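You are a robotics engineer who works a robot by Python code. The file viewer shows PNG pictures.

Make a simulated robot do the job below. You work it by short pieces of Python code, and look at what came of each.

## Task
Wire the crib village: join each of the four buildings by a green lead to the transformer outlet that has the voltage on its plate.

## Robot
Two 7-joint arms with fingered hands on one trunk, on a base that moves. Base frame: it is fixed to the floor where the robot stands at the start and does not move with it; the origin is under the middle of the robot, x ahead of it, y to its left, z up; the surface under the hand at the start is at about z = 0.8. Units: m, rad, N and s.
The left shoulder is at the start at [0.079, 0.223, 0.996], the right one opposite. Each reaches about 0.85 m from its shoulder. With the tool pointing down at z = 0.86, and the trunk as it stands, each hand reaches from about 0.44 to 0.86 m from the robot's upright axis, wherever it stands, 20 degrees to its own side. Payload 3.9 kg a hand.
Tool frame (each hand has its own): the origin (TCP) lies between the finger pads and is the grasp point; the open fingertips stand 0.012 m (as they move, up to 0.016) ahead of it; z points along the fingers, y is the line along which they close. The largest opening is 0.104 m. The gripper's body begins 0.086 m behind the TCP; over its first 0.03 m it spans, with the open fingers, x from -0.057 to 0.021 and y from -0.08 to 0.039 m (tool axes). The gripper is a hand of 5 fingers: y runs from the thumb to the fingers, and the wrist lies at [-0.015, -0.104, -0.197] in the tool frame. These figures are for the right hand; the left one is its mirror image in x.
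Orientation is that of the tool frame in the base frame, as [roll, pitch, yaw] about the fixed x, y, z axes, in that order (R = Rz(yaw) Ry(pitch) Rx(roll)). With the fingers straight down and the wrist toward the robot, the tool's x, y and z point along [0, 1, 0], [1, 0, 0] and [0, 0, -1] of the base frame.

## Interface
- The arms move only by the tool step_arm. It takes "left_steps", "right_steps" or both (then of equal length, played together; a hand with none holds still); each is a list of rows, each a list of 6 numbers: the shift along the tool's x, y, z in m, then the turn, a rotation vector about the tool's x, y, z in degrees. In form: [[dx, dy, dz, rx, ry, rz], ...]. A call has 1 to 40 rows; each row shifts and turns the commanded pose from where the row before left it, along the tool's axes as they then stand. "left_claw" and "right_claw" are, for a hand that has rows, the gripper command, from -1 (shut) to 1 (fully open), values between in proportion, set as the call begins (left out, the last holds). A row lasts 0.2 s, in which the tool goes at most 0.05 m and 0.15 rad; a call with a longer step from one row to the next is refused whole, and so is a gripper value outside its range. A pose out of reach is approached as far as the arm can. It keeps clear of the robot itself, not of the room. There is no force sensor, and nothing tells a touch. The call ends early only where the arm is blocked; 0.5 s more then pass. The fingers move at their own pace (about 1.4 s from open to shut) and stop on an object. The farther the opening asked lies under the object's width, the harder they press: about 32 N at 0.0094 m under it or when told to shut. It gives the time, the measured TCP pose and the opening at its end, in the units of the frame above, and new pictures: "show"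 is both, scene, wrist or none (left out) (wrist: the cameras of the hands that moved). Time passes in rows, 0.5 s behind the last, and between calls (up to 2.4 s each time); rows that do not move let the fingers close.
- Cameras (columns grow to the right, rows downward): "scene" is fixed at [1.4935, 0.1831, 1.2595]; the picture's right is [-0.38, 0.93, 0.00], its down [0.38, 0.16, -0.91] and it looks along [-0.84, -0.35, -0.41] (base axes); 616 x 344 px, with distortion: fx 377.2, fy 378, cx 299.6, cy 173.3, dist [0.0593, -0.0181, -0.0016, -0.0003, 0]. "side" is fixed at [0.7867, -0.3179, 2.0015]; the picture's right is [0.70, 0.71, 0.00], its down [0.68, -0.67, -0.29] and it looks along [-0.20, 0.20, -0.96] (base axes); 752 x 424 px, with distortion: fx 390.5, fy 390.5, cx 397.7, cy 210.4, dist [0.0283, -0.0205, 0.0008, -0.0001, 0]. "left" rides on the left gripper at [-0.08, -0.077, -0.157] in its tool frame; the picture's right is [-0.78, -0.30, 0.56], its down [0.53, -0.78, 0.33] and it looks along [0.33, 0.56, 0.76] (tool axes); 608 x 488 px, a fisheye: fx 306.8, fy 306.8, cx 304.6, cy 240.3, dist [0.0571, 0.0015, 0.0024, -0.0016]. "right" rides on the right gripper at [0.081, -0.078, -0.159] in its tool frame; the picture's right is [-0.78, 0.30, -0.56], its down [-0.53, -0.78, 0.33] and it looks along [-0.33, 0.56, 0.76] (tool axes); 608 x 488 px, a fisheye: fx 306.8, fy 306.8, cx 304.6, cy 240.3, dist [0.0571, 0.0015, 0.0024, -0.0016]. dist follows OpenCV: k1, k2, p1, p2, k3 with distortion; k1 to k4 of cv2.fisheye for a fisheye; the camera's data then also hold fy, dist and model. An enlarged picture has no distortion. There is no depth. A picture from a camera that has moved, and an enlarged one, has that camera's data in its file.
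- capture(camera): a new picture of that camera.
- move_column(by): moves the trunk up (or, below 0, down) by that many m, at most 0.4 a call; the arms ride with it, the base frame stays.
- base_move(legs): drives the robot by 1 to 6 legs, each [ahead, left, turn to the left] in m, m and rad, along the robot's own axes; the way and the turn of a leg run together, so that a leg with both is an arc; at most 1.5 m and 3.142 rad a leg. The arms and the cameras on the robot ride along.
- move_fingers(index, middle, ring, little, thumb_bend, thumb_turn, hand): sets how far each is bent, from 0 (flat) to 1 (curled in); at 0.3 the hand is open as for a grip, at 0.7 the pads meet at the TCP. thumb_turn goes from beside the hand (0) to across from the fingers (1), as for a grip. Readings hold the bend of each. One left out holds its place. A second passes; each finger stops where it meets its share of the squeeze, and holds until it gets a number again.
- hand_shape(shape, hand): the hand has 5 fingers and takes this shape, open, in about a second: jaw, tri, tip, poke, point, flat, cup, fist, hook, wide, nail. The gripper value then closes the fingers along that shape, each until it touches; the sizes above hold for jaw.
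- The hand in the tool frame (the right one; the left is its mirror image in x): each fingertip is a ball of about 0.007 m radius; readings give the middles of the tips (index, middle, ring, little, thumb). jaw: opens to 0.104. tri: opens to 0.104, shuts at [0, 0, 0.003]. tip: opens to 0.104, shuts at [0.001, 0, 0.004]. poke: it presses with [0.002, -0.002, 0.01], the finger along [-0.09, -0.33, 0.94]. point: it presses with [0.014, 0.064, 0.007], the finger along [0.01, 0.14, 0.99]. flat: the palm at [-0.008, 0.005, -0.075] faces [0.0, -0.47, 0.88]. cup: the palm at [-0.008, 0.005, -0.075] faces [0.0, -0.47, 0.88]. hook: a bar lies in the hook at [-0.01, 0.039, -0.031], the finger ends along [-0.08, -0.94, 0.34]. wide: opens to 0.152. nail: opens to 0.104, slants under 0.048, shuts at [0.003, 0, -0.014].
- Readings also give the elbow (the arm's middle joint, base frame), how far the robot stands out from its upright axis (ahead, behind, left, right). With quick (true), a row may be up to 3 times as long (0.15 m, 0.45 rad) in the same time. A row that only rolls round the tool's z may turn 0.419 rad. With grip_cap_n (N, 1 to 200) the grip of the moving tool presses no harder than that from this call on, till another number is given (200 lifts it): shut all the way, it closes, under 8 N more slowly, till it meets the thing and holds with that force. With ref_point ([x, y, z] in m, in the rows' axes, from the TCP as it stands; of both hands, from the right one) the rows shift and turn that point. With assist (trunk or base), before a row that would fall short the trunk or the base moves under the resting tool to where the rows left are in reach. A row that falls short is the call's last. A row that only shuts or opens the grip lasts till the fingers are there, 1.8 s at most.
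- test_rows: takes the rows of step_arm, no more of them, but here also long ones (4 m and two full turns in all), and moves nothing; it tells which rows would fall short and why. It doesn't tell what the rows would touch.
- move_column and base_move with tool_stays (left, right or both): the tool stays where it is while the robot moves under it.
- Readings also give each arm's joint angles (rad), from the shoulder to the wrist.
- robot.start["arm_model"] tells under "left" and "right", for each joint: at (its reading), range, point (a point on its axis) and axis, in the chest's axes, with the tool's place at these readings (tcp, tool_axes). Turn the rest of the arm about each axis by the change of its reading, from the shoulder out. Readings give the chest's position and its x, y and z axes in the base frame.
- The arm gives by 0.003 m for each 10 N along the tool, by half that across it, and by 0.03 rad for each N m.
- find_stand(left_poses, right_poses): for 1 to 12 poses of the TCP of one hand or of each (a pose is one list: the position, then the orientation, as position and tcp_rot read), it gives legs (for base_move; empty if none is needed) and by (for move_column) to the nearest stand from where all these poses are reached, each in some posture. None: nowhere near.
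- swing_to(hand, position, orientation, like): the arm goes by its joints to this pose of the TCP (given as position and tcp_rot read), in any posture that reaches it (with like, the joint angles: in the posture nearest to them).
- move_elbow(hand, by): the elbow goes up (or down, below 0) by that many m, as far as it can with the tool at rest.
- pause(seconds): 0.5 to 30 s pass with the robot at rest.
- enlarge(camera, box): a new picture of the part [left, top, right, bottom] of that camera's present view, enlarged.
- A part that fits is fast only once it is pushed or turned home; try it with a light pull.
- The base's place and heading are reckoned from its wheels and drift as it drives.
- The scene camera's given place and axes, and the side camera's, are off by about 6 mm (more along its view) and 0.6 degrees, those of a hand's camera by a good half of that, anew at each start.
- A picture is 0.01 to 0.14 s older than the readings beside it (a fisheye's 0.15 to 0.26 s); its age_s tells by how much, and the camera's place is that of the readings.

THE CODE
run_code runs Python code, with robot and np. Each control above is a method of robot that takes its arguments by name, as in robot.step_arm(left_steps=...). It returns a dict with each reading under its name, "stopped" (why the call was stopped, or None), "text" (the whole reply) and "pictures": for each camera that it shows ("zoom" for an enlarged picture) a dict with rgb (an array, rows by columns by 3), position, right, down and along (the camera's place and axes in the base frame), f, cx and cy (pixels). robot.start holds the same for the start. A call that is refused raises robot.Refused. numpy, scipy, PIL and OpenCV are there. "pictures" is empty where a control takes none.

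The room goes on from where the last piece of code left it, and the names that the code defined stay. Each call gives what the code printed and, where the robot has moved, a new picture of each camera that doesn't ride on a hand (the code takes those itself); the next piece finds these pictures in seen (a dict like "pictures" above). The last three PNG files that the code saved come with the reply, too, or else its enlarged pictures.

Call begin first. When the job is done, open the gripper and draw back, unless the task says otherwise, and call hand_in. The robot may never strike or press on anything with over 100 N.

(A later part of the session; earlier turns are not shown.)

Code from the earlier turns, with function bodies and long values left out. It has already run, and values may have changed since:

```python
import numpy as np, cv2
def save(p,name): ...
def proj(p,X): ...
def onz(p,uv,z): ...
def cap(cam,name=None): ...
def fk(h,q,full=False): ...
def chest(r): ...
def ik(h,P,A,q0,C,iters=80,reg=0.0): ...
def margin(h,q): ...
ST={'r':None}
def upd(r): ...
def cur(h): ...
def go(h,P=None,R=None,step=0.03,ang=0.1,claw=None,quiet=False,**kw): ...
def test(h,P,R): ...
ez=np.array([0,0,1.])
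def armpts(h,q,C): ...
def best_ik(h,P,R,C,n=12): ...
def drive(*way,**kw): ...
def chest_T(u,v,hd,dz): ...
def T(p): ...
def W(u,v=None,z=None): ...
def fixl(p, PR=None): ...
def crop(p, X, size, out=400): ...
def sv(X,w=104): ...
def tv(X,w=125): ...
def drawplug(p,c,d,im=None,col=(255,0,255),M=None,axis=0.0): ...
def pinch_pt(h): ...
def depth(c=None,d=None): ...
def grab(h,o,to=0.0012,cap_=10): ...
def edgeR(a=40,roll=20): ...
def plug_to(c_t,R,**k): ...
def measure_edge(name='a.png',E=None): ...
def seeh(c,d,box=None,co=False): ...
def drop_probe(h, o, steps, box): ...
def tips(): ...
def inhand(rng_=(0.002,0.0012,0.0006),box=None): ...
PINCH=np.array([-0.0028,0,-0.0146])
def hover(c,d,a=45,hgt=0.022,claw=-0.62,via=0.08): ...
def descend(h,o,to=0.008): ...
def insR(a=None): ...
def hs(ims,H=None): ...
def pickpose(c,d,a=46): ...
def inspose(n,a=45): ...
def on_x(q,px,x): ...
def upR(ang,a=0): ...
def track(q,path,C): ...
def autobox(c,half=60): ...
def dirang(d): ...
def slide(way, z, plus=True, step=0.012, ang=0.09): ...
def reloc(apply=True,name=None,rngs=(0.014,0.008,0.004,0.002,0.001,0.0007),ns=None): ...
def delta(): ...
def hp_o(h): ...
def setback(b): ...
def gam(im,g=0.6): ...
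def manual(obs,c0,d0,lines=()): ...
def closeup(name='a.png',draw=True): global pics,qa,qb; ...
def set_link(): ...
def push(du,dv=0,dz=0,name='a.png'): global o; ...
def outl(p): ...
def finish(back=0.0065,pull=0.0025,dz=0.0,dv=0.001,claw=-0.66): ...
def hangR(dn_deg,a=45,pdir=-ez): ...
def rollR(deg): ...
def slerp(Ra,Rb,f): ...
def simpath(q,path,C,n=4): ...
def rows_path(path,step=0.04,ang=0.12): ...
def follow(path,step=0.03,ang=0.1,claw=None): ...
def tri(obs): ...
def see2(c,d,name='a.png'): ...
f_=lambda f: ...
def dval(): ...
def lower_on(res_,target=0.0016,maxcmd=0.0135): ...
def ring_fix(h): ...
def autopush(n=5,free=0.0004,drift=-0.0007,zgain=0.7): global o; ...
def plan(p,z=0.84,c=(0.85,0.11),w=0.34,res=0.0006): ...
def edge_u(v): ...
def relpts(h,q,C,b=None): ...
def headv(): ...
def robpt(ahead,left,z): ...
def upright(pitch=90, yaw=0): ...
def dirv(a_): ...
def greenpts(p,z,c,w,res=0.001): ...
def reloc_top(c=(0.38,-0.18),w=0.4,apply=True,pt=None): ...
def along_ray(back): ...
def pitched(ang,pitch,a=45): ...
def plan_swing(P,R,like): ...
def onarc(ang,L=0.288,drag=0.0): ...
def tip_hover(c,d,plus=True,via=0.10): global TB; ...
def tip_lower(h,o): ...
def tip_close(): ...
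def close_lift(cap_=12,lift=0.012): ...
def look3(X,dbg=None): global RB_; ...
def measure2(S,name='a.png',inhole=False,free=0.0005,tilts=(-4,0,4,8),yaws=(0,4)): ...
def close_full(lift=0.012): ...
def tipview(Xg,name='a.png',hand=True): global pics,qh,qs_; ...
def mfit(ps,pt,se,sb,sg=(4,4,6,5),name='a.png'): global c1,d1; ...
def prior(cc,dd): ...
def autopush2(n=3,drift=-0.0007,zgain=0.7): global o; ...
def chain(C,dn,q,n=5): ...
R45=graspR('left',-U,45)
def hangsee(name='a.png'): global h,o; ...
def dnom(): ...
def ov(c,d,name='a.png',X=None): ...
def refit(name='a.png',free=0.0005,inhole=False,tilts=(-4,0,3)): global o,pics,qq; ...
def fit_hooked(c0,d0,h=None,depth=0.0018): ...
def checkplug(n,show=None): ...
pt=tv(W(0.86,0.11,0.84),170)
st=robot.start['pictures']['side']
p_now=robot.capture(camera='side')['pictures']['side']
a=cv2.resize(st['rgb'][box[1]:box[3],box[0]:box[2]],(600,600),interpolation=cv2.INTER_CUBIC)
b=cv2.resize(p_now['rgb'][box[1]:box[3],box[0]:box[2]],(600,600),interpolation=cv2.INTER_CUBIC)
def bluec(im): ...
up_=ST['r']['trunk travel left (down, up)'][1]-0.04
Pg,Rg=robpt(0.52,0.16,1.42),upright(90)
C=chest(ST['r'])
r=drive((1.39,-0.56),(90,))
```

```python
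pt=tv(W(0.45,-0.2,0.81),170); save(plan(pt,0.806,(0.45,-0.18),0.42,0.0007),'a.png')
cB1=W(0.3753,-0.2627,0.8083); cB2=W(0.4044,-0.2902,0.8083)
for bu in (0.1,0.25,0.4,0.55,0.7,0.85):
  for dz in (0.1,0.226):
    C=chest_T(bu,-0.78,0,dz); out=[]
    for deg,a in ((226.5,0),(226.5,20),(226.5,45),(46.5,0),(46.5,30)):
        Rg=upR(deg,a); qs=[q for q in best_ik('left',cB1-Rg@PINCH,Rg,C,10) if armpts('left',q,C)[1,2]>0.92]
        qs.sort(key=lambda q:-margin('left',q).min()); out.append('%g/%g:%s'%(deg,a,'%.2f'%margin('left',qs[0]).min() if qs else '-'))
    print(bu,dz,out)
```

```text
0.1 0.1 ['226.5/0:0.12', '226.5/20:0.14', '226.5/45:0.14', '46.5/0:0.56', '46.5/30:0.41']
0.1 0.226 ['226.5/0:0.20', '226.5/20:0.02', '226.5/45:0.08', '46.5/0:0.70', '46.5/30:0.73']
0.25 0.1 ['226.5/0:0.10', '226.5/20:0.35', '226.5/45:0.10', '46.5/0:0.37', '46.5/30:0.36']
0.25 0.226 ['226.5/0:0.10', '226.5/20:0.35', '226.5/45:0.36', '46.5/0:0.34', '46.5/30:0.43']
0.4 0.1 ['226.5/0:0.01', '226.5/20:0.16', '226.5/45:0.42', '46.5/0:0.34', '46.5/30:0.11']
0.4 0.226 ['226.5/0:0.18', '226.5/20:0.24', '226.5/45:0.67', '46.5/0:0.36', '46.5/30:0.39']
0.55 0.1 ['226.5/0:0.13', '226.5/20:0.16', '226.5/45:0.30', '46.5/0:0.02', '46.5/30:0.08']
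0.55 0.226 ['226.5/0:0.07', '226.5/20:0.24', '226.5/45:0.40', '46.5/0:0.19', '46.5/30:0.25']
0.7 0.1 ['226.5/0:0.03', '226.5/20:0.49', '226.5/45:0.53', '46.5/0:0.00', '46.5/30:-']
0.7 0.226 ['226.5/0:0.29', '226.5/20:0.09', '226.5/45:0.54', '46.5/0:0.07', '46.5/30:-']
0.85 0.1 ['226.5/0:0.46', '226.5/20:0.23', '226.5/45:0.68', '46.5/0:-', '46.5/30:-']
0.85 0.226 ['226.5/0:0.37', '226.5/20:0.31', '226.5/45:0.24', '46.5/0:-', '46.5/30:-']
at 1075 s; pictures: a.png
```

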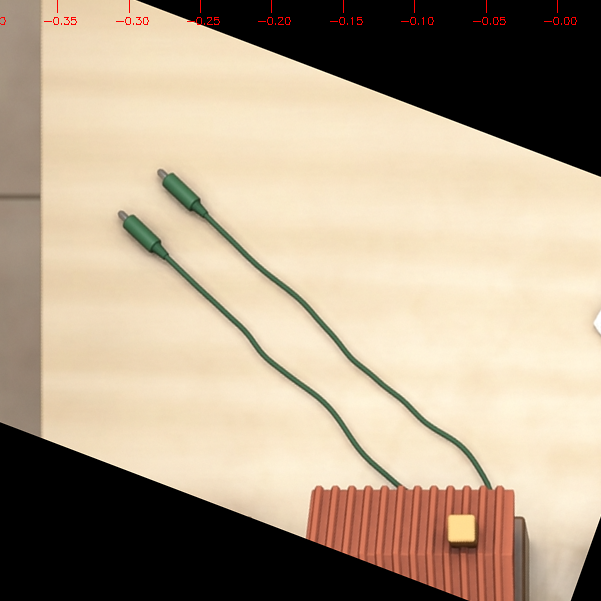

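```python
def carry_path(a,c=(0.4044,-0.2902),deg=226.5):
    pts=[((c[0],c[1],0.8083),deg,0),((c[0]+0.01,c[1]+0.015,0.87),deg,15),((0.44,-0.23,1.0),210,50),((0.47,-0.17,1.2),180,80),((0.50,-0.13,1.45),160,90),((0.54,-0.11,1.72),140,90),
         ((0.68,-0.10,1.72),120,90),((0.83,-0.08,1.72),95,90),((0.83,-0.06,1.48),95,90),((0.95,-0.08,1.25),85,90),((0.96,-0.2,1.03),120,70),((0.88,-0.26,0.9),170,35),((0.81,-0.26,0.8083),185,0)]
    out=[]
    for p,dg,pt_ in pts:
        R=pitched(dg,pt_,a); out.append((tuple(T(W(*p)-R@PINCH).round(4)),R))
    return out
def simq(q,path,C,n=4):
    Pp,Rp=W(*path[0][0]),path[0][1]; ms=[];es=[];qs=[]
    for pos,R in path[1:]:
        m=9;em=0
        for f in np.linspace(0,1,n+1)[1:]:
            q,e=ik('left',Pp+(W(*pos)-Pp)*f,slerp(Rp,R,f),q,C,40); m=min(m,margin('left',q).min()); em=max(em,e)
        Pp,Rp=W(*pos),R; ms.append(m); es.append(em); qs.append(q)
    return np.array(ms),np.array(es),qs
for a in (0,25):
  path=carry_path(a)
  for bu,hd in ((0.7,0),(0.85,0),(0.85,20),(1.0,45)):
    C=chest_T(bu,-0.78,hd,0.226); P,R=W(*path[0][0]),path[0][1]
    qs=[q for q in best_ik('left',P,R,C,14) if armpts('left',q,C)[1,2]>0.95]; best=None
    for q in qs:
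        ms,es,qq_=simq(q,path,C,3); sc=np.minimum(ms[:9],0.4).sum()+min(margin('left',q).min(),0.4)-200*es[:9].sum()
        if best is None or sc>best[0]: best=(sc,q,ms,es)
    if best: print(a,bu,hd,'%.2f'%best[0],best[1].round(2),T(armpts('left',best[1],C)[1]).round(2),'\n   ',best[2].round(2),(best[3]*1000).round(0))
```

```text
0 0.7 0 0.15 [2.95 1.8  0.89 1.92 2.84 1.05 1.37] [ 0.69 -0.24  1.15] 
    [0.   0.   0.09 0.21 0.14 0.22 0.31 0.01 0.   0.   0.   0.  ] [ 4.  0.  0.  0.  0.  0.  0.  0.  0. 73.  0.  1.]
0 0.85 0 0.79 [ 2.79  2.36  0.43  1.43 -0.28 -1.17 -1.09] [ 0.77 -0.33  1.02] 
    [0.   0.   0.   0.2  0.06 0.12 0.24 0.05 0.   0.   0.   0.  ] [ 0.  0.  0.  0.  0.  0.  0.  0.  0. 18.  0.  0.]
0 0.85 20 1.21 [ 2.66  1.64  1.27  1.7  -0.48 -0.88 -1.99] [ 0.65 -0.27  1.2 ] 
    [0.28 0.   0.   0.02 0.14 0.2  0.31 0.02 0.   0.   0.   0.  ] [ 0.  0.  0.  0.  0.  0.  0.  0.  0. 50. 33.  0.]
0 1.0 45 1.41 [ 1.65  2.3  -2.44  1.37  0.65 -0.42  1.54] [ 0.53 -0.58  1.21] 
    [0.2  0.42 0.24 0.   0.01 0.07 0.09 0.27 0.09 0.   0.   0.  ] [ 0.  0.  0.  0.  0.  0.  0.  0.  0. 30. 72. 57.]
25 0.7 0 -191.63 [-0.14  1.53 -2.09  1.9   0.17 -0.54 -2.55] [ 0.7  -0.23  1.21] 
    [0. 0. 0. 0. 0. 0. 0. 0. 0. 0. 0. 0.] [  9.  93. 137. 118. 130. 125.  96.  49. 203. 329. 299. 146.]
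25 0.85 0 -121.25 [-0.68 -0.17  1.9   1.49  0.06 -1.15  0.39] [ 0.65 -0.59  0.99] 
    [0.26 0.2  0.   0.   0.   0.   0.   0.   0.3  0.01 0.   0.02] [  0.   0.   0.   0. 191. 183. 158.  79.   0.   0.   0.   0.]
25 0.85 20 -23.47 [-0.52 -0.    1.62  1.71 -0.12 -1.31  0.39] [ 0.63 -0.6   0.96] 
    [0.42 0.18 0.   0.   0.   0.   0.   0.   0.13 0.17 0.   0.  ] [  0.   0.   0.   0. 123.   0.   0.   0.   0.   0.   0.   0.]
25 1.0 45 2.29 [ 0.61  1.74 -2.14  1.39  0.73 -0.52  2.12] [ 0.6  -0.4   1.26] 
    [0.54 0.5  0.35 0.   0.   0.06 0.19 0.24 0.31 0.02 0.   0.  ] [0. 0. 0. 0. 0. 0. 0. 0. 0. 0. 0. 0.]
at 1075 s; pictures: none, as the robot has not moved
```

```python
def Rplus(psi,theta,a=0):
    d=dirv(psi)*np.cos(np.radians(theta))+ez*np.sin(np.radians(theta)); z=dirv(psi)*np.sin(np.radians(theta))-ez*np.cos(np.radians(theta))
    ar=np.radians(a); x=-d*np.cos(ar)+z*np.sin(ar); z2=z*np.cos(ar)+d*np.sin(ar); return np.c_[x,np.cross(z2,x),z2]
def mk(pts,a=0): return [(tuple(T(W(*p)-Rplus(ps_,t_,a)@PINCH).round(4)),Rplus(ps_,t_,a)) for p,ps_,t_ in pts]
ways={'ccw':[((0.4044,-0.2902,0.8083),226.5,0),((0.40,-0.27,0.85),250,5),((0.39,-0.23,0.92),300,20),((0.40,-0.20,1.02),350,40),((0.43,-0.17,1.2),380,65),((0.48,-0.13,1.45),400,90),((0.52,-0.11,1.72),410,110)],
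      'cw':[((0.4044,-0.2902,0.8083),226.5,0),((0.39,-0.27,0.85),205,5),((0.38,-0.23,0.92),170,20),((0.39,-0.20,1.02),135,40),((0.43,-0.17,1.2),110,65),((0.48,-0.13,1.45),90,90),((0.52,-0.11,1.72),80,110)]}
for nm,pts in ways.items():
  path=mk(pts)
  for bu in (0.1,0.25,0.4):
    C=chest_T(bu,-0.78,0,0.226); P,R=W(*path[0][0]),path[0][1]
    qs=[q for q in best_ik('left',P,R,C,14) if armpts('left',q,C)[1,2]>0.95]; best=None
    for q in qs:
        ms,es,qq_=simq(q,path,C,4); sc=np.minimum(ms,0.4).sum()+min(margin('left',q).min(),0.4)-200*es.sum()
        if best is None or sc>best[0]: best=(sc,q,ms,es,qq_[-1])
    if best: print(nm,bu,'%.2f'%best[0],best[1].round(2),T(armpts('left',best[1],C)[1]).round(2),'\n   ',best[2].round(2),(best[3]*1000).round(0),best[4].round(2))
```

```text
ccw 0.1 2.28 [-0.34  0.82  0.4   1.52  1.47 -1.22 -1.2 ] [ 0.06 -0.31  1.03] 
    [0.69 0.61 0.31 0.2  0.26 0.39] [0. 0. 0. 0. 0. 0.] [ 2.09  0.63 -0.57  0.69 -0.88 -1.14  2.31]
ccw 0.25 1.00 [-0.76  0.56  0.79  1.75  1.51 -1.32 -1.4 ] [ 0.09 -0.37  1.03] 
    [0.34 0.3  0.19 0.   0.02 0.21] [0. 0. 0. 2. 0. 0.] [-0.36  2.03  1.34  1.3  -0.03 -1.51  2.37]
ccw 0.4 1.32 [-0.75  0.19  1.21  1.75  1.39 -1.72 -1.76] [ 0.2  -0.47  1.  ] 
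    [0.28 0.32 0.35 0.07 0.06 0.  ] [0. 0. 0. 0. 0. 0.] [-0.89  2.    2.54  1.54 -0.31 -1.5   1.69]
cw 0.1 -18.60 [-1.15  1.72  0.16  1.52 -0.02  0.46  1.11] [ 0.17 -0.23  1.24] 
    [0.07 0.   0.   0.   0.   0.  ] [ 0. 18.  8.  0. 18. 49.] [-0.65  2.57  0.63  0.49 -2.86  1.53 -0.32]
cw 0.25 0.24 [ 0.02  1.77 -1.35  1.75  0.55  0.51  0.36] [ 0.27 -0.23  1.28] 
    [0.71 0.63 0.32 0.   0.   0.  ] [0. 0. 0. 0. 6. 0.] [-0.19  2.57  0.12  0.92 -2.56  1.65 -0.24]
cw 0.4 -3.98 [ 0.55  1.83 -2.21  1.75  0.7   0.73 -0.05] [ 0.37 -0.23  1.29] 
    [0.44 0.55 0.27 0.   0.   0.  ] [ 0.  0.  0.  0. 22.  4.] [ 0.36  2.57 -0.16  1.37 -2.59  1.66 -0.26]
at 1075 s; pictures: none, as the robot has not moved
```

```python
ps_=fixt(cap('side')) if 'fixt' in globals() else tv(W(0.3,-0.6,0),370)
for nm,px in (('rack foot',(97,148)),('rack foot2',(70,62)),('vac',(155,98)),('vac2',(100,110)),('basket',(245,55)),('cab',(122,420)),('cab2',(92,200))):
    print(nm,T(onz(seen['side'],np.array(px,float),0.0)).round(2))
def laypts(u0=0.80,v0=-0.07):
    return [((u0,v0,1.72),410,110),((u0,v0,1.48),400,95),((u0+0.10,v0,1.30),380,80),((0.95,-0.10,1.13),350,60),((0.96,-0.19,0.99),300,40),((0.90,-0.25,0.88),240,18),((0.82,-0.26,0.8083),190,0)]
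q_top=np.array([2.09,0.63,-0.57,0.69,-0.88,-1.14,2.31])
for bu in (0.45,0.55,0.65):
    C=chest_T(bu,-0.78,0,0.226); path=mk(laypts()); q,e=ik('left',W(*path[0][0]),path[0][1],q_top,C,80)
    ms,es,qq_=simq(q,path,C,4); print(bu,q.round(2),e,'\n  ',ms.round(2),(es*1000).round(0))
    for k in qq_: print('     ',k.round(2),T(armpts('left',k,C)[1:3]).round(2).tolist())
```

```text
rack foot [-0.66 -1.12  0.  ]
rack foot2 [-1.29 -1.17  0.  ]
vac [-0.85 -0.76  0.  ]
vac2 [-0.9  -1.06  0.  ]
basket [-0.94 -0.19  0.  ]
cab [ 0.75 -1.26  0.  ]
cab2 [-0.37 -1.2   0.  ]
0.45 [ 2.05  0.78 -0.49  0.9  -0.76 -1.13  2.12] 1.019745718974846e-05 
   [0.48 0.53 0.82 1.06 0.62 0.48] [0. 0. 0. 0. 0. 0.]
      [ 0.96  1.24  0.01  1.71 -0.18 -1.52  2.19] [[0.56, -0.25, 1.19], [0.73, -0.27, 1.45]]
      [ 0.39  1.11  0.33  1.7   0.08 -1.24  2.16] [[0.54, -0.26, 1.12], [0.76, -0.23, 1.31]]
      [ 0.07  1.13  0.37  1.51  0.68 -0.83  1.64] [[0.49, -0.26, 1.11], [0.77, -0.17, 1.21]]
      [ 0.34  1.13 -0.07  1.11  1.65 -0.89  0.18] [[0.53, -0.26, 1.11], [0.8, -0.13, 1.12]]
      [ 0.6   0.96 -0.28  0.77  1.65 -1.39 -1.01] [[0.59, -0.29, 1.09], [0.85, -0.13, 1.05]]
      [ 0.42  0.96 -0.32  0.86  1.66 -1.53 -1.91] [[0.56, -0.29, 1.07], [0.82, -0.15, 0.99]]
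0.55 [ 2.02  0.93 -0.39  1.23 -0.59 -1.24  1.86] 7.0625438377892715e-06 
   [0.44 0.48 0.57 0.75 0.48 0.36] [0. 0. 0. 0. 0. 0.]
      [ 0.68  1.16  0.59  1.93 -0.14 -1.56  1.87] [[0.65, -0.25, 1.15], [0.73, -0.27, 1.45]]
      [ 0.39  0.8   0.81  1.95  0.08 -1.36  1.62] [[0.66, -0.31, 1.04], [0.76, -0.23, 1.31]]
      [ 0.1   0.72  0.91  1.76  0.64 -1.2   1.12] [[0.6, -0.33, 1.01], [0.77, -0.17, 1.21]]
      [-0.03  0.84  0.7   1.43  1.31 -1.25  0.18] [[0.57, -0.3, 1.03], [0.8, -0.13, 1.12]]
      [ 0.03  0.9   0.37  1.21  1.51 -1.53 -0.92] [[0.59, -0.29, 1.04], [0.85, -0.13, 1.05]]
      [-0.14  0.89  0.31  1.25  1.52 -1.64 -1.85] [[0.56, -0.3, 1.04], [0.82, -0.15, 0.99]]
0.65 [ 2.09  1.03 -0.32  1.4  -0.45 -1.31  1.63] 6.428287425016144e-06 
   [0.39 0.39 0.39 0.21 0.08 0.05] [0. 0. 0. 0. 0. 0.]
      [ 0.9   1.03  0.82  2.05 -0.12 -1.62  1.4 ] [[0.8, -0.27, 1.15], [0.73, -0.27, 1.45]]
      [ 0.65  0.63  1.13  2.11  0.13 -1.55  1.09] [[0.83, -0.35, 1.04], [0.76, -0.23, 1.31]]
      [ 0.39  0.51  1.3   1.92  0.56 -1.62  0.63] [[0.78, -0.38, 0.98], [0.77, -0.17, 1.21]]
      [ 0.15  0.52  1.19  1.62  0.98 -1.8  -0.05] [[0.71, -0.38, 0.97], [0.8, -0.13, 1.12]]
      [-0.07  0.59  0.92  1.46  1.17 -1.93 -1.01] [[0.66, -0.36, 0.97], [0.85, -0.13, 1.05]]
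      [-0.31  0.6   0.79  1.46  1.23 -1.94 -1.96] [[0.6, -0.36, 0.98], [0.82, -0.15, 0.99]]
at 1075 s; pictures: 1866_zoom.png
```

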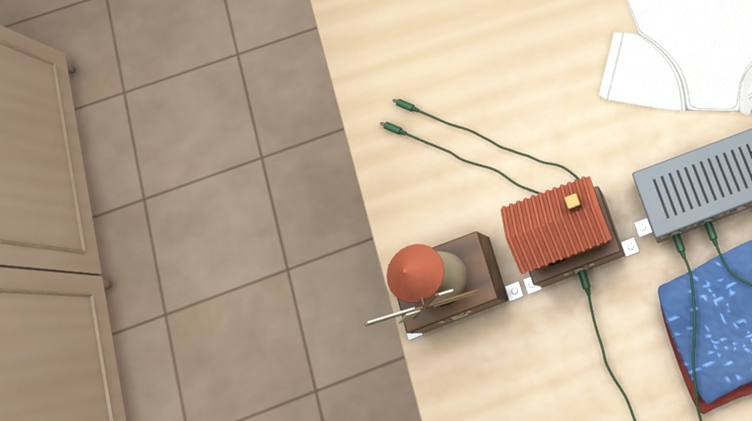

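```python
def obst_dist(Pts):
    # Pts in table coordinates; distance to the mill and the house
    Pts=np.atleast_2d(Pts); out=[]
    for lo,hi in (((0.615,-0.37,0.8),(0.735,-0.17,1.14)),((0.59,-0.16,0.8),(0.725,-0.01,1.04))):
        out.append(np.linalg.norm(np.maximum(0,np.maximum(np.array(lo)-Pts,Pts-np.array(hi))),axis=1))
    return np.min(out,axis=0)
def clear(q,C):
    A=T(armpts('left',q,C)); p,a=fk('left',q); R=C[1]@a; P=C[0]+C[1]@p
    seg=np.vstack([np.linspace(A[0],A[1],6),np.linspace(A[1],A[2],6)]); d1=obst_dist(seg).min()-0.065
    hand=T(np.array([P+R@k for k in ([0.01,-0.06,-0.14],[0.02,0,-0.08])])); d2=obst_dist(hand).min()-0.055
    cam=obst_dist(T(P+R@np.array([-0.08,-0.077,-0.157])))[0]-0.03
    return min(d1,d2,cam)
def simq2(q,path,C,n=4):
    Pp,Rp=W(*path[0][0]),path[0][1]; ms=[];es=[];qs=[];cl=[]
    for pos,R in path[1:]:
        m=9;em=0;c_=9
        for f in np.linspace(0,1,n+1)[1:]:
            q,e=ik('left',Pp+(W(*pos)-Pp)*f,slerp(Rp,R,f),q,C,40); m=min(m,margin('left',q).min()); em=max(em,e); c_=min(c_,clear(q,C))
        Pp,Rp=W(*pos),R; ms.append(m); es.append(em); qs.append(q); cl.append(c_)
    return np.array(ms),np.array(es),qs,np.array(cl)
path=mk(laypts())
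for bu,bv,hd in ((0.85,-0.78,0),(1.0,-0.78,0),(1.0,-0.78,30),(1.1,-0.74,45),(1.15,-0.7,75)):
    C=chest_T(bu,bv,hd,0.226); sols=[]
    for q in best_ik('left',W(*path[0][0]),path[0][1],C,24):
        ms,es,qq_,cl=simq2(q,path,C,3); sc=np.minimum(ms,0.4).sum()+min(margin('left',q).min(),0.4)-200*es.sum()+10*np.minimum(cl,0.06).sum(); sols.append((sc,q,ms,es,cl,qq_[-1]))
    sols.sort(key=lambda s:-s[0])
    for s in sols[:2]: print((bu,bv,hd),'%.2f'%s[0],s[1].round(2),'->',s[5].round(2),'\n    ',s[2].round(2),(s[3]*1000).round(0),s[4].round(2))
```

```text
(0.85, -0.78, 0) 0.30 [ 0.86  1.96  0.68  1.42  0.32 -1.38  1.81] -> [-0.78  0.4   1.12  1.57  1.33 -1.96 -2.29] 
     [0.16 0.   0.   0.   0.   0.  ] [0. 0. 0. 0. 0. 0.] [ 0.09  0.09 -0.   -0.02 -0.06 -0.06]
(0.85, -0.78, 0) 0.30 [ 0.84  1.95  0.71  1.42  0.3  -1.39  1.8 ] -> [-0.78  0.4   1.12  1.57  1.33 -1.96 -2.29] 
     [0.16 0.   0.   0.   0.   0.  ] [0. 0. 0. 0. 0. 0.] [ 0.1   0.09 -0.   -0.02 -0.06 -0.06]
(1.0, -0.78, 0) -18.98 [ 1.18  2.35  0.24  1.14  0.8  -1.15  1.7 ] -> [ 1.67  2.57 -2.38  1.39  1.97 -1.39 -2.73] 
     [0.31 0.22 0.   0.   0.   0.  ] [ 0.  0.  0. 50. 49.  0.] [ 0.04  0.04 -0.   -0.01 -0.01 -0.03]
(1.0, -0.78, 0) -19.00 [ 1.18  2.35  0.24  1.14  0.8  -1.14  1.71] -> [ 1.67  2.57 -2.38  1.39  1.97 -1.39 -2.73] 
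     [0.31 0.22 0.   0.   0.   0.  ] [ 0.  0.  0. 50. 49.  0.] [ 0.04  0.04 -0.   -0.01 -0.01 -0.03]
(1.0, -0.78, 30) 0.72 [ 2.21  1.04 -0.23  1.3   0.09 -1.36  1.46] -> [-0.55  0.78  0.66  1.46  1.34 -1.95 -2.41] 
     [0.29 0.11 0.   0.   0.   0.  ] [0. 0. 0. 0. 0. 0.] [ 0.06  0.07  0.   -0.02 -0.05 -0.06]
(1.0, -0.78, 30) 0.72 [ 2.23  1.09 -0.31  1.3   0.14 -1.35  1.51] -> [-0.55  0.78  0.66  1.46  1.34 -1.95 -2.41] 
     [0.29 0.11 0.   0.   0.   0.  ] [0. 0. 0. 0. 0. 0.] [ 0.06  0.07  0.   -0.02 -0.05 -0.06]
(1.1, -0.74, 45) 2.08 [ 0.52  2.56 -0.4   1.24  1.68 -0.28  2.36] -> [ 0.01  1.57 -0.89  1.43 -0.96  1.23  0.48] 
     [0.01 0.07 0.24 0.52 0.81 0.74] [0. 0. 0. 0. 0. 0.] [ 0.21  0.11  0.01 -0.02 -0.02 -0.03]
(1.1, -0.74, 45) 2.07 [ 0.51  2.56 -0.4   1.24  1.69 -0.28  2.36] -> [ 0.02  1.57 -0.9   1.43 -0.96  1.23  0.48] 
     [0.   0.07 0.25 0.52 0.81 0.74] [0. 0. 0. 0. 0. 0.] [ 0.21  0.11  0.01 -0.02 -0.02 -0.03]
(1.15, -0.7, 75) 2.06 [ 2.15  0.89 -0.89  1.05  0.83 -0.9   1.96] -> [ 0.89  1.   -1.3   1.18  1.71 -1.69 -2.58] 
     [0.9  0.78 0.51 0.44 0.38 0.3 ] [0. 0. 0. 0. 0. 0.] [ 0.09  0.06 -0.   -0.06 -0.06 -0.06]
(1.15, -0.7, 75) 2.02 [ 2.13  0.88 -0.86  1.05  0.82 -0.91  1.94] -> [ 0.87  1.   -1.27  1.18  1.69 -1.7  -2.58] 
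     [0.9  0.78 0.53 0.46 0.37 0.29] [0. 0. 0. 0. 0. 0.] [ 0.08  0.06 -0.   -0.06 -0.06 -0.06]
at 1075 s; pictures: none, as the robot has not moved
```

```python
pS=sv(W(0.68,-0.2,0.98),130); pT=tv(W(0.68,-0.2,0.95),110)
qS=crop(pS,W(0.69,-0.21,0.97),0.36,800); qT=crop(pT,W(0.68,-0.21,0.95),0.32,800)
def grid(im,st=100):
    im=im.copy()
    for k in range(0,im.shape[0],st): cv2.line(im,(0,k),(8,k),(255,0,0),1); cv2.putText(im,str(k),(10,k+4),0,0.4,(255,0,0),1); cv2.line(im,(k,0),(k,8),(255,0,0),1); cv2.putText(im,str(k),(k-10,20),0,0.4,(255,0,0),1)
    return im
save(np.hstack([grid(qS['rgb']),grid(qT['rgb'])]),'a.png')
```

```text
at 1075 s; pictures: a.png
```

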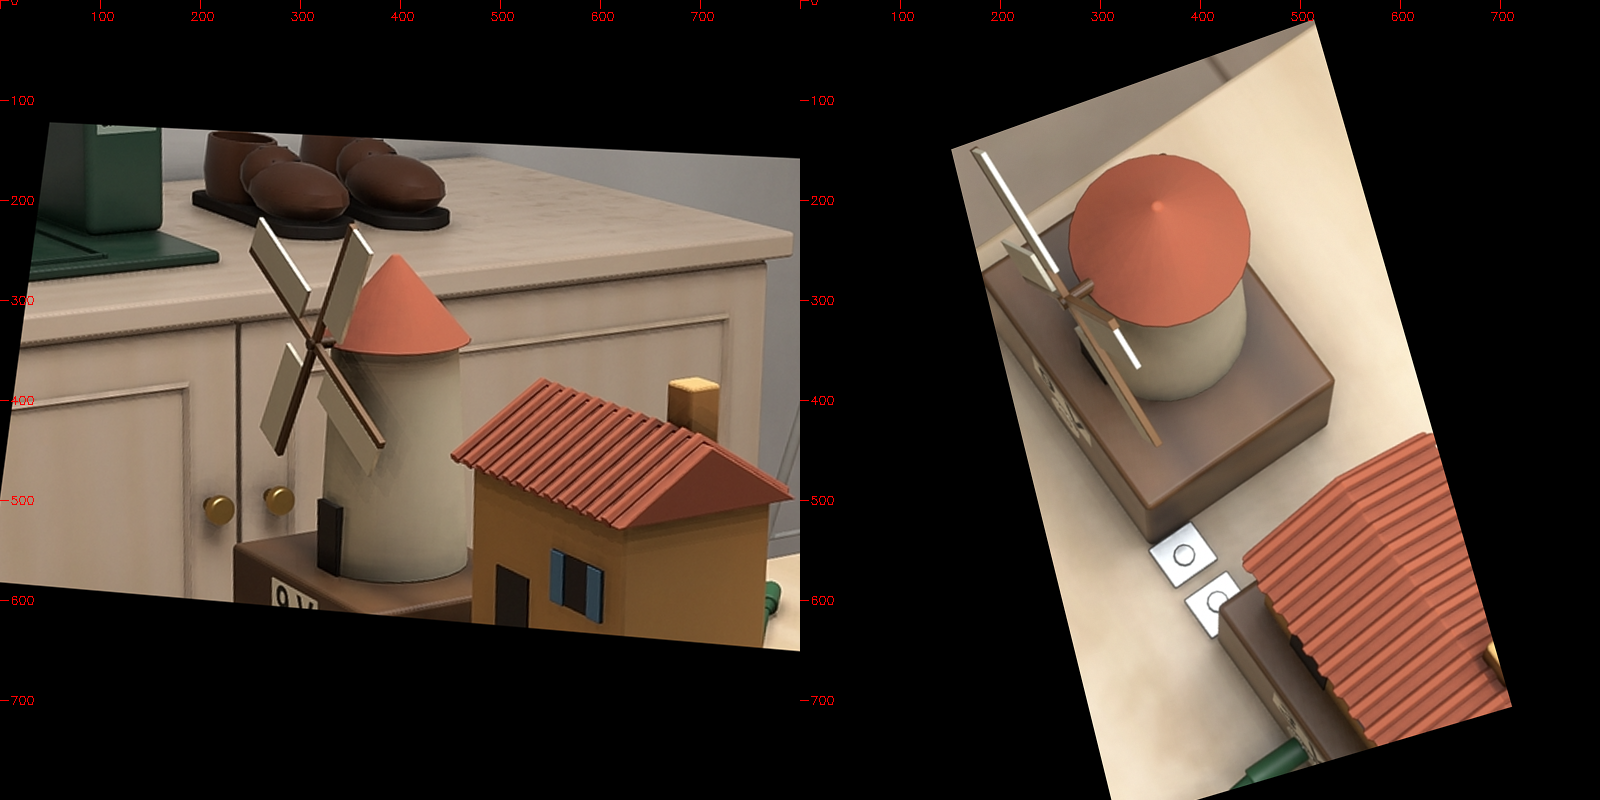

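```python
for nm,a_,b_ in (('hub',(312,345),(266,297)),('sail UL',(251,250),(173,152)),('sail UR',(353,226),(314,326)),('sail LR',(383,446),(358,443)),('apex',(395,256),(357,207)),('roof FL',(452,457),(444,562)),('ridge L',(543,380),(537,479))):
    print(nm,end=' '); tri([(qS,a_),(qT,b_)])
for nm,px,z in (('mill box FR top',(350,502),0.875),('mill box RR top',(533,380),0.875),('mill box FL top',(183,272),0.875),('house box FL top',(421,605),0.875),('tab a',(350,550),0.805),('tab a2',(417,558),0.805),('tab b',(385,598),0.805)):
    print(nm,T(onz(qT,np.array(px,float),z)))
```

```text
hub tri [ 0.704  -0.2657  0.9859] [array([-0.9, -0. ]), array([ 1.1, -0.1])]
sail UL tri [ 0.7048 -0.3237  1.0212] [array([-1.7, -0.1]), array([ 2.2, -0.2])]
sail UR tri [ 0.7042 -0.2283  1.0477] [array([-2.1, -0. ]), array([ 2.5, -0.2])]
sail LR tri [ 0.7033 -0.204   0.9516] [array([-2.,  0.]), array([ 2.2, -0.2])]
apex tri [ 0.6605 -0.2641  1.0237] [array([-1.9,  0. ]), array([ 2.3, -0.2])]
roof FL tri [ 0.7049 -0.1436  0.9609] [array([-1.3,  0. ]), array([ 1.5, -0.1])]
ridge L tri [ 0.6597 -0.1441  0.9888] [array([-4.6,  0.2]), array([ 5.3, -0.2])]
mill box FR top [ 0.7112 -0.2021  0.875 ]
mill box RR top [ 0.6162 -0.2009  0.875 ]
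mill box FL top [ 0.7118 -0.328   0.875 ]
house box FL top [ 0.7123 -0.1485  0.875 ]
tab a [ 0.7155 -0.1982  0.805 ]
tab a2 [ 0.693  -0.1779  0.805 ]
tab b [ 0.7152 -0.1713  0.805 ]
at 1075 s; pictures: none, as the robot has not moved
```

```python
def obst_dist(Pts):
    Pts=np.atleast_2d(Pts); out=[]
    for lo,hi in (((0.615,-0.335,0.8),(0.715,-0.2,1.05)),((0.60,-0.15,0.8),(0.715,-0.02,1.01))):
        out.append(np.linalg.norm(np.maximum(0,np.maximum(np.array(lo)-Pts,Pts-np.array(hi))),axis=1))
    return np.min(out,axis=0)
gap_pts=[((0.4044,-0.2902,0.8083),226.5,0),((0.405,-0.28,0.85),245,8),((0.42,-0.24,0.94),285,28),((0.48,-0.19,1.07),330,50),((0.60,-0.174,1.17),360,58),((0.75,-0.174,1.17),360,55),((0.86,-0.176,1.03),360,38),((0.925,-0.178,0.88),360,16),((0.94,-0.18,0.8083),360,0)]
path=mk(gap_pts); res=[]
for bu in (0.6,0.7,0.8,0.9):
  for hd in (45,70,90):
    C=chest_T(bu,-0.78,hd,0.226); sols=[]
    for q in best_ik('left',W(*path[0][0]),path[0][1],C,10):
        if q[2]>0.8: continue
        ms,es,qq_,cl=simq2(q,path,C,3); cl=np.minimum(cl,0.5); sc=min(ms.min(),margin('left',q).min(),0.5)-200*es.sum()+5*min(cl.min(),0.08); sols.append((sc,q,ms,es,cl,qq_[-1]))
    sols.sort(key=lambda s:-s[0])
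    for s in sols[:1]: print((bu,hd),'%.2f'%s[0],s[1].round(2),'->',s[5].round(2),'\n    ',s[2].round(2),(s[3]*1000).round(0).max(),s[4].round(2))
```

```text
(0.6, 45) 0.01 [-0.05  1.56 -0.81  1.51 -0.68  0.95  0.92] -> [ 1.09  0.04 -1.23  0.44  0.4  -1.1   1.45] 
     [0.88 0.72 0.48 0.35 0.36 0.53 0.78 0.41] 0.0 [ 0.14  0.14  0.14  0.11  0.09  0.02 -0.05 -0.05]
(0.6, 70) -16.47 [ 0.48  0.69 -0.36  1.18  1.36 -1.77 -1.92] -> [ 1.14 -0.4  -1.57  0.22  0.6  -0.86  1.38] 
     [0.21 0.19 0.27 0.61 0.63 0.41 0.   0.  ] 70.0 [ 0.14  0.14  0.14  0.11  0.09  0.   -0.02 -0.  ]
(0.6, 90) -60.54 [ 1.05  0.33 -1.19  0.62  1.68 -1.62 -2.15] -> [ 1.1  -0.4  -1.76  0.51  0.61 -0.93  1.46] 
     [0.39 0.36 0.48 0.94 0.56 0.09 0.   0.  ] 182.0 [ 0.14  0.14  0.14  0.11  0.09  0.02 -0.05 -0.04]
(0.7, 45) -0.10 [ 0.22  1.64 -1.31  1.34 -0.41  1.04  0.55] -> [ 0.92  0.46 -1.21  1.14  0.36 -1.32  1.57] 
     [0.84 0.74 0.48 0.28 0.35 0.39 0.66 0.69] 0.0 [ 0.14  0.14  0.14  0.11  0.09  0.02 -0.05 -0.06]
(0.7, 70) -2.35 [ 0.42  0.79 -0.21  1.06  1.33 -1.86 -2.15] -> [ 1.11 -0.4  -0.84  0.05 -0.02 -0.83  1.19] 
     [0.12 0.07 0.12 0.45 0.63 0.6  0.35 0.  ] 10.0 [ 0.14  0.14  0.14  0.11  0.07 -0.01 -0.04 -0.01]
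(0.7, 90) -123.13 [ 1.05  0.37 -0.94  0.38  1.44 -1.75 -2.41] -> [ 1.03 -0.4  -1.39  0.46  0.32 -0.91  1.25] 
     [0.23 0.09 0.   0.   0.   0.   0.   0.  ] 126.0 [ 0.14  0.14  0.14  0.13  0.13  0.04 -0.06 -0.06]
(0.8, 45) 0.09 [ 2.48  2.2  -2.43  1.04  1.59 -1.78 -2.45] -> [ 1.62  0.53 -2.57  1.49  0.87 -0.88  2.3 ] 
     [0.17 0.1  0.11 0.26 0.32 0.   0.   0.  ] 0.0 [0.14 0.14 0.14 0.11 0.09 0.02 0.03 0.05]
(0.8, 70) 0.04 [ 0.95  1.11 -1.5   0.77  2.18 -1.53 -2.5 ] -> [ 1.21  0.15 -1.78  0.97  0.68 -1.04  1.58] 
     [0.44 0.29 0.23 0.26 0.66 0.66 0.83 0.56] 0.0 [ 0.14  0.14  0.14  0.11  0.09  0.02 -0.02 -0.02]
(0.9, 45) -212.62 [-0.42  1.13  0.39  0.35  1.63 -1.8  -2.94] -> [ 1.05  0.25 -0.83  0.03  0.45 -0.87  0.84] 
     [0.15 0.05 0.   0.   0.   0.   0.   0.  ] 239.0 [0.09 0.07 0.11 0.14 0.13 0.03 0.03 0.1 ]
at 1075 s; pictures: none, as the robot has not moved
```

```python
up_pts=[((0.4044,-0.2902,0.8083),226.5,0),((0.40,-0.28,0.85),245,8),((0.385,-0.24,0.94),285,30),((0.37,-0.195,1.06),330,55),((0.36,-0.174,1.18),360,62)]
def dn_pts(u0): return [((u0,-0.174,1.18),360,62),((0.875,-0.176,1.03),360,40),((0.925,-0.178,0.88),360,16),((0.94,-0.18,0.8083),360,0)]
for bu in (0.4,0.5,0.6):
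  for hd in (45,70,90):
    C=chest_T(bu,-0.78,hd,0.226); sols=[]; path=mk(up_pts); Dl=0.45; C2=chest_T(bu+Dl,-0.78,hd,0.226); path2=mk(dn_pts(0.36+Dl))
    for q in best_ik('left',W(*path[0][0]),path[0][1],C,10):
        ms,es,qq_,cl=simq2(q,path,C,3); cd=min(clear(qq_[-1],chest_T(bu+f*Dl,-0.78,hd,0.226)) for f in np.linspace(0,1,7))
        m2,e2,q2_,c2=simq2(qq_[-1],path2,C2,3); ms=np.r_[margin('left',q).min(),ms,m2]; es=np.r_[es,e2]; cl=np.r_[cl,cd,c2]
        sc=min(ms.min(),0.6)-200*es.sum()+5*min(cl.min(),0.08); sols.append((sc,q,ms,es,cl,q2_[-1],qq_[-1]))
    sols.sort(key=lambda s:-s[0])
    for s in sols[:1]: print((bu,hd),'%.2f'%s[0],s[1].round(2),'->',s[6].round(2),'->',s[5].round(2),'\n    ',s[2].round(2),(s[3]*1000).round(0).max(),s[4].round(2))
```

```text
(0.4, 45) 0.02 [ 1.62  1.06 -2.53  1.53  2.75 -0.66 -2.02] -> [ 1.75  1.98 -1.64  2.14  1.38 -0.5   1.45] -> [ 1.41  0.85 -2.16  1.62  0.63 -1.07  2.09] 
     [0.03 0.   0.   0.02 0.37 0.35 0.44 0.41] 0.0 [0.14 0.16 0.2  0.26 0.09 0.04 0.01 0.02]
(0.4, 70) 0.44 [ 1.09  0.56 -1.51  1.07  1.99 -1.2  -1.69] -> [ 1.84  1.22 -1.86  1.86  1.36 -0.34  1.57] -> [ 1.37  0.25 -2.1   1.16  0.82 -0.93  1.78] 
     [0.81 0.82 0.64 0.49 0.62 0.66 0.55 0.46] 0.0 [0.14 0.16 0.2  0.26 0.09 0.04 0.01 0.01]
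(0.5, 45) 0.03 [ 1.65  1.33 -2.55  1.57  2.6  -0.77 -2.1 ] -> [ 1.57  2.19 -1.53  2.02  2.1  -0.48  0.7 ] -> [ 1.22  1.17 -1.97  1.79  0.45 -1.05  1.99] 
     [0.01 0.   0.02 0.27 0.37 0.39 0.41 0.59] 0.0 [0.14 0.16 0.2  0.26 0.09 0.04 0.01 0.02]
(0.5, 70) 0.41 [ 0.81  0.74 -1.04  1.19  1.73 -1.42 -1.75] -> [ 0.94  1.41 -0.82  1.8   1.8  -0.55  0.94] -> [ 0.91  0.6  -1.33  1.41  0.41 -1.14  1.37] 
     [0.59 0.59 0.58 0.64 0.67 0.67 0.72 0.87] 0.0 [ 0.14  0.16  0.2   0.26  0.09  0.04 -0.02 -0.03]
(0.5, 90) 0.50 [ 1.13  0.17 -1.49  0.58  1.93 -1.47 -2.04] -> [ 1.53  0.87 -1.47  1.47  2.04 -0.52  0.71] -> [ 1.36  0.04 -2.13  0.98  0.9  -0.75  1.5 ] 
     [0.54 0.54 0.48 0.54 0.57 0.66 0.53 0.43] 0.0 [0.14 0.16 0.2  0.26 0.09 0.04 0.02 0.03]
(0.6, 45) 0.24 [-0.43  0.87  0.42  1.51  1.56 -1.63 -1.89] -> [-0.66  0.81  1.47  1.81  1.75 -1.28  0.66] -> [-0.34  0.84  0.11  1.86  0.26 -1.14  1.07] 
     [0.38 0.36 0.29 0.31 0.5  0.43 0.42 0.56] 0.0 [ 0.14  0.16  0.2   0.26  0.06  0.02 -0.    0.02]
(0.6, 70) 0.32 [ 0.7   0.9  -0.92  1.18  1.76 -1.5  -1.92] -> [ 0.57  1.61 -0.56  1.65  2.44 -0.59  0.34] -> [ 0.65  0.79 -0.99  1.54  0.38 -1.08  1.16] 
     [0.51 0.51 0.46 0.49 0.38 0.73 0.73 0.86] 0.0 [ 0.14  0.16  0.2   0.26  0.09  0.04 -0.    0.01]
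(0.6, 90) -27.94 [ 1.4   0.22 -2.57  0.61 -0.17  1.33  0.73] -> [ 2.16  0.81 -2.56  1.33  0.42  0.6   2.71] -> [ 1.42  0.2  -2.57  0.83 -0.4   0.09  3.  ] 
     [0.   0.   0.   0.08 0.01 0.   0.   0.  ] 95.0 [0.14 0.16 0.2  0.26 0.09 0.04 0.02 0.02]
at 1075 s; pictures: none, as the robot has not moved
```

```python
r=drive((1.15,-0.76),(0.85,-0.78)); print(r['stopped'])
ps_=cap('side'); 
save(hs([fixl(cap('left')),tv(W(0.8,-0.6,0.3),330)],480),'a.png')
```

```text
base [ 0.8558 -0.7774 90.0349] [0.526, 0.334, 0.349, 0.339]
None
at 1079 s; pictures: scene, side, a.png
```

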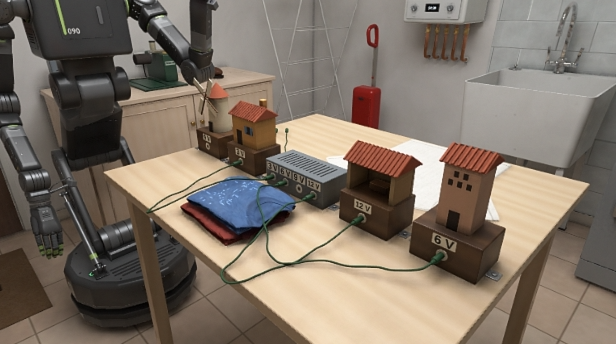

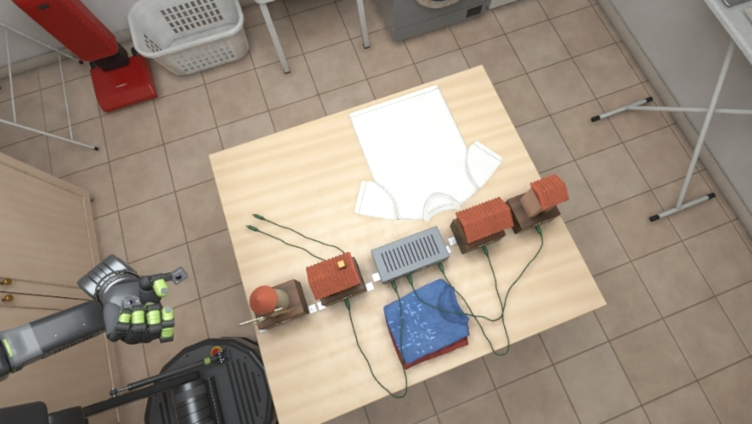

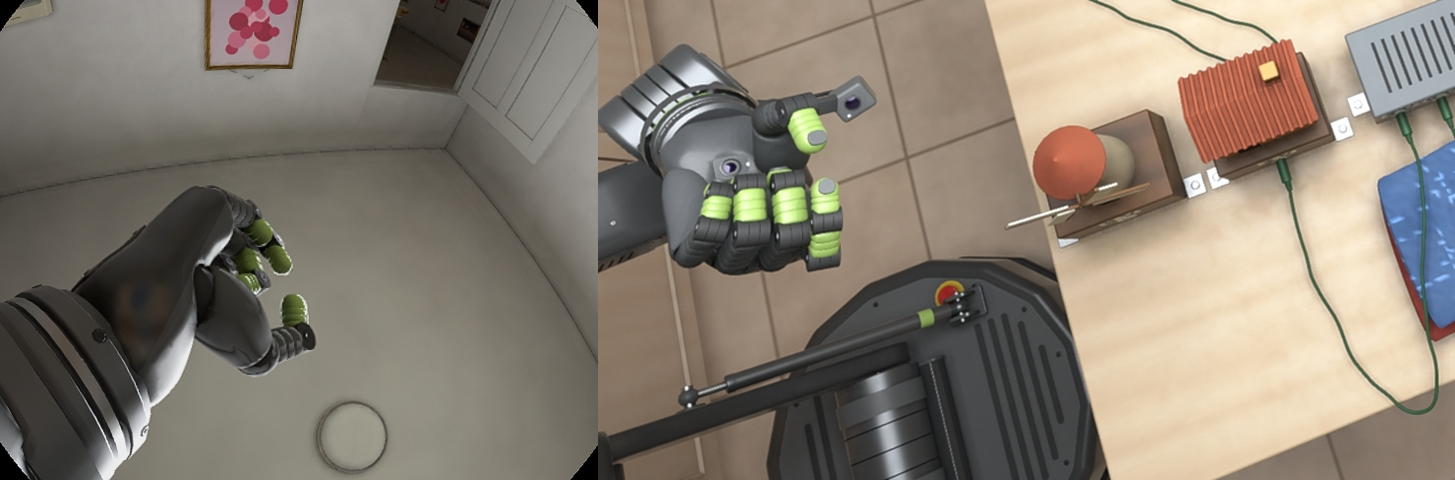

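```python
r=drive((0.50,-0.775),(82,)); print(r['stopped'])
Rp=Rplus(226.5,0); 
qs=plan_swing(W(0.37,-0.25,1.02),Rp,[1.2,0.5,-1.4,1.4,1.9,-1.3,-1.8])
```

```text
base [ 0.5037 -0.7713 81.8416] [0.526, 0.334, 0.348, 0.339]
None
[ 1.45  0.59 -1.37  1.05  2.06 -1.72 -1.68] 1.2793533574633013e-06
[[0.25, -0.49, 1.02], [0.29, -0.37, 1.29], [0.41, -0.24, 1.42]]
[[0.23, -0.47, 1.05], [0.34, -0.33, 1.3], [0.52, -0.22, 1.35]]
[[0.22, -0.45, 1.08], [0.38, -0.3, 1.29], [0.58, -0.22, 1.26]]
[[0.21, -0.44, 1.11], [0.4, -0.27, 1.27], [0.59, -0.23, 1.16]]
[[0.19, -0.43, 1.14], [0.39, -0.23, 1.25], [0.54, -0.23, 1.08]]
[[0.17, -0.43, 1.17], [0.36, -0.2, 1.23], [0.46, -0.24, 1.03]]
[[0.15, -0.43, 1.2], [0.3, -0.17, 1.22], [0.37, -0.25, 1.02]]
at 1082 s; pictures: scene, side
```

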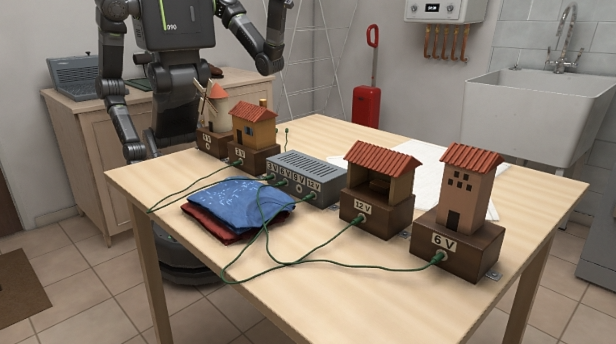

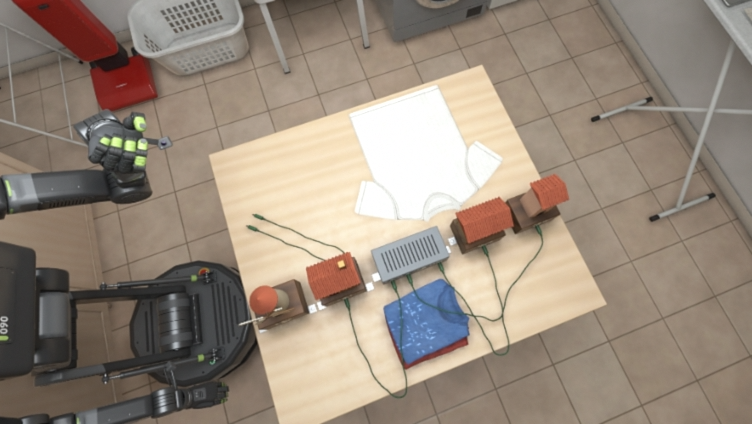

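```python
pth=[((0.36,-0.25,1.22),upR(70,25)),((0.38,-0.27,0.99),Rp)]
rows,ends=rows_path(pth,0.05,0.15); t_=robot.test_rows(left_steps=rows)['text']; print(t_)
if t_.startswith('every'):
    ok=follow(pth,step=0.04,ang=0.12,claw=-0.6)
    r=upd(robot.pause(seconds=0.5))
    reloc_top(c=(0.42,-0.2),w=0.3,pt=pt)
    h=fixl(cap('left')); save(drawplug(h,W(0.4044,-0.2902,0.8083),dirv(226.5)),'a.png')
```

```text
every row is in reach
left fingertips at the last pose, as now bent (base frame): [[0.217, -0.45, 1.003], [0.219, -0.428, 1.037], [0.233, -0.418, 1.045], [0.242, -0.412, 1.052], [0.205, -0.421, 1.005]]
(0.36, -0.25, 1.22) err 2.4 [1.299, 0.677, -0.485, 1.531, 1.669, -1.784, -1.112] elbow [ 0.12 -0.45  1.18] w 0.0203
(0.38, -0.27, 0.99) err 2.2 [1.159, 0.557, -0.934, 1.175, 1.745, -1.843, -1.571] elbow [ 0.16 -0.44  1.13] w 0.0203
shift mm [-12. -23.] rot 0.00 mean dist 0.09 845 2039
frame -22.14 [-0.0156 -0.025   0.    ] base [ 0.4918 -0.7942 81.8416]
at 1089 s; pictures: scene, side, a.png
```

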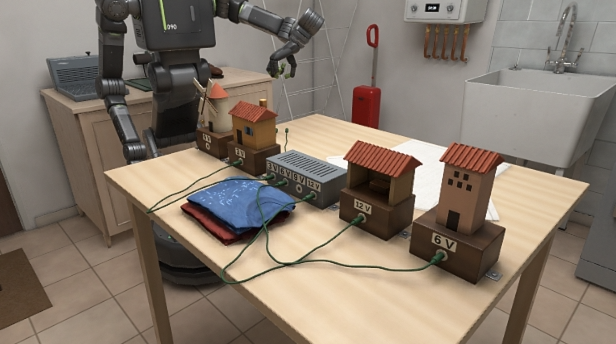

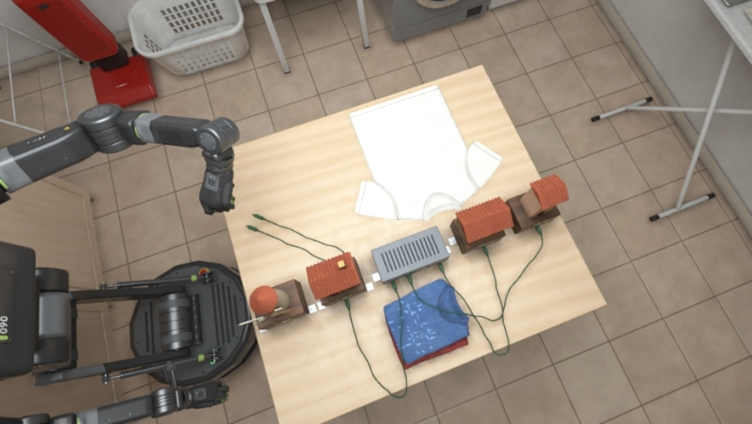

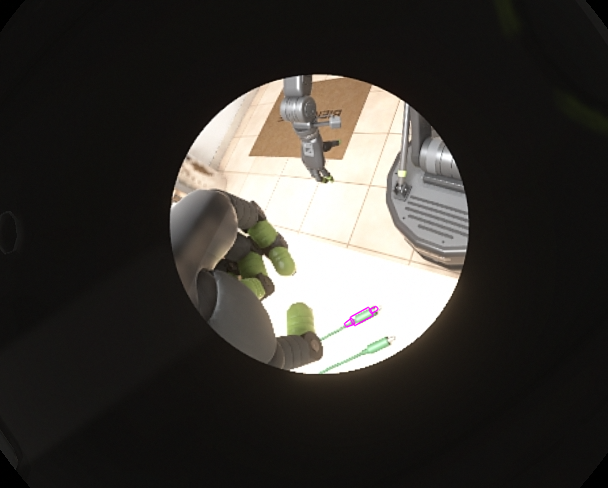

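```python
r=upd(robot.move_elbow(hand='left',by=0.12)); print(r['left_joint angles'],T(np.array(r['left_elbow'])))
r=go('left',W(0.41,-0.27,0.93),upR(60,0)); r=upd(robot.pause(seconds=0.5))
reloc_top(c=(0.45,-0.2),w=0.36,pt=pt)
h=fixl(cap('left')); im=drawplug(h,W(0.4044,-0.2902,0.8083),dirv(226.5)); im=drawplug(h,W(0.3753,-0.2627,0.8083),dirv(226.5),im=im)
for A_,B_ in (((0.11,-0.362,0.8024),(1.0,-0.362,0.8024)),((0.616,-0.329,0.8024),(0.616,-0.201,0.8024)),((0.616,-0.329,0.875),(0.616,-0.201,0.875)),((0.616,-0.201,0.875),(0.616,-0.201,0.8024)),((0.616,-0.329,0.875),(0.616,-0.329,0.8024))):
    cv2.polylines(im,[np.round(proj(h,np.linspace(W(*A_),W(*B_),40))*8).astype(np.int32)],False,(255,0,0),1,cv2.LINE_AA,3)
save(cv2.resize(im,None,fx=1.6,fy=1.6,interpolation=cv2.INTER_CUBIC),'a.png')
```

```text
[1.679, 0.621, -1.927, 1.183, 2.416, -1.438, -1.787] [ 0.1347 -0.4539  1.2547]
left at [ 0.2617 -0.4293  0.9306] err [-0.7599  0.292   0.6   ] ang [ 0.41 -0.19 -0.22] w 0.0203 q [1.569, 0.529, -1.946, 1.087, 2.429, -1.211, -1.669]
shift mm [-12. -23.] rot 0.00 mean dist 0.04 1020 2039
frame -22.14 [ 0.0042 -0.0082  0.    ] base [ 0.4798 -0.8172 81.8416]
at 1093 s; pictures: scene, side, a.png
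```

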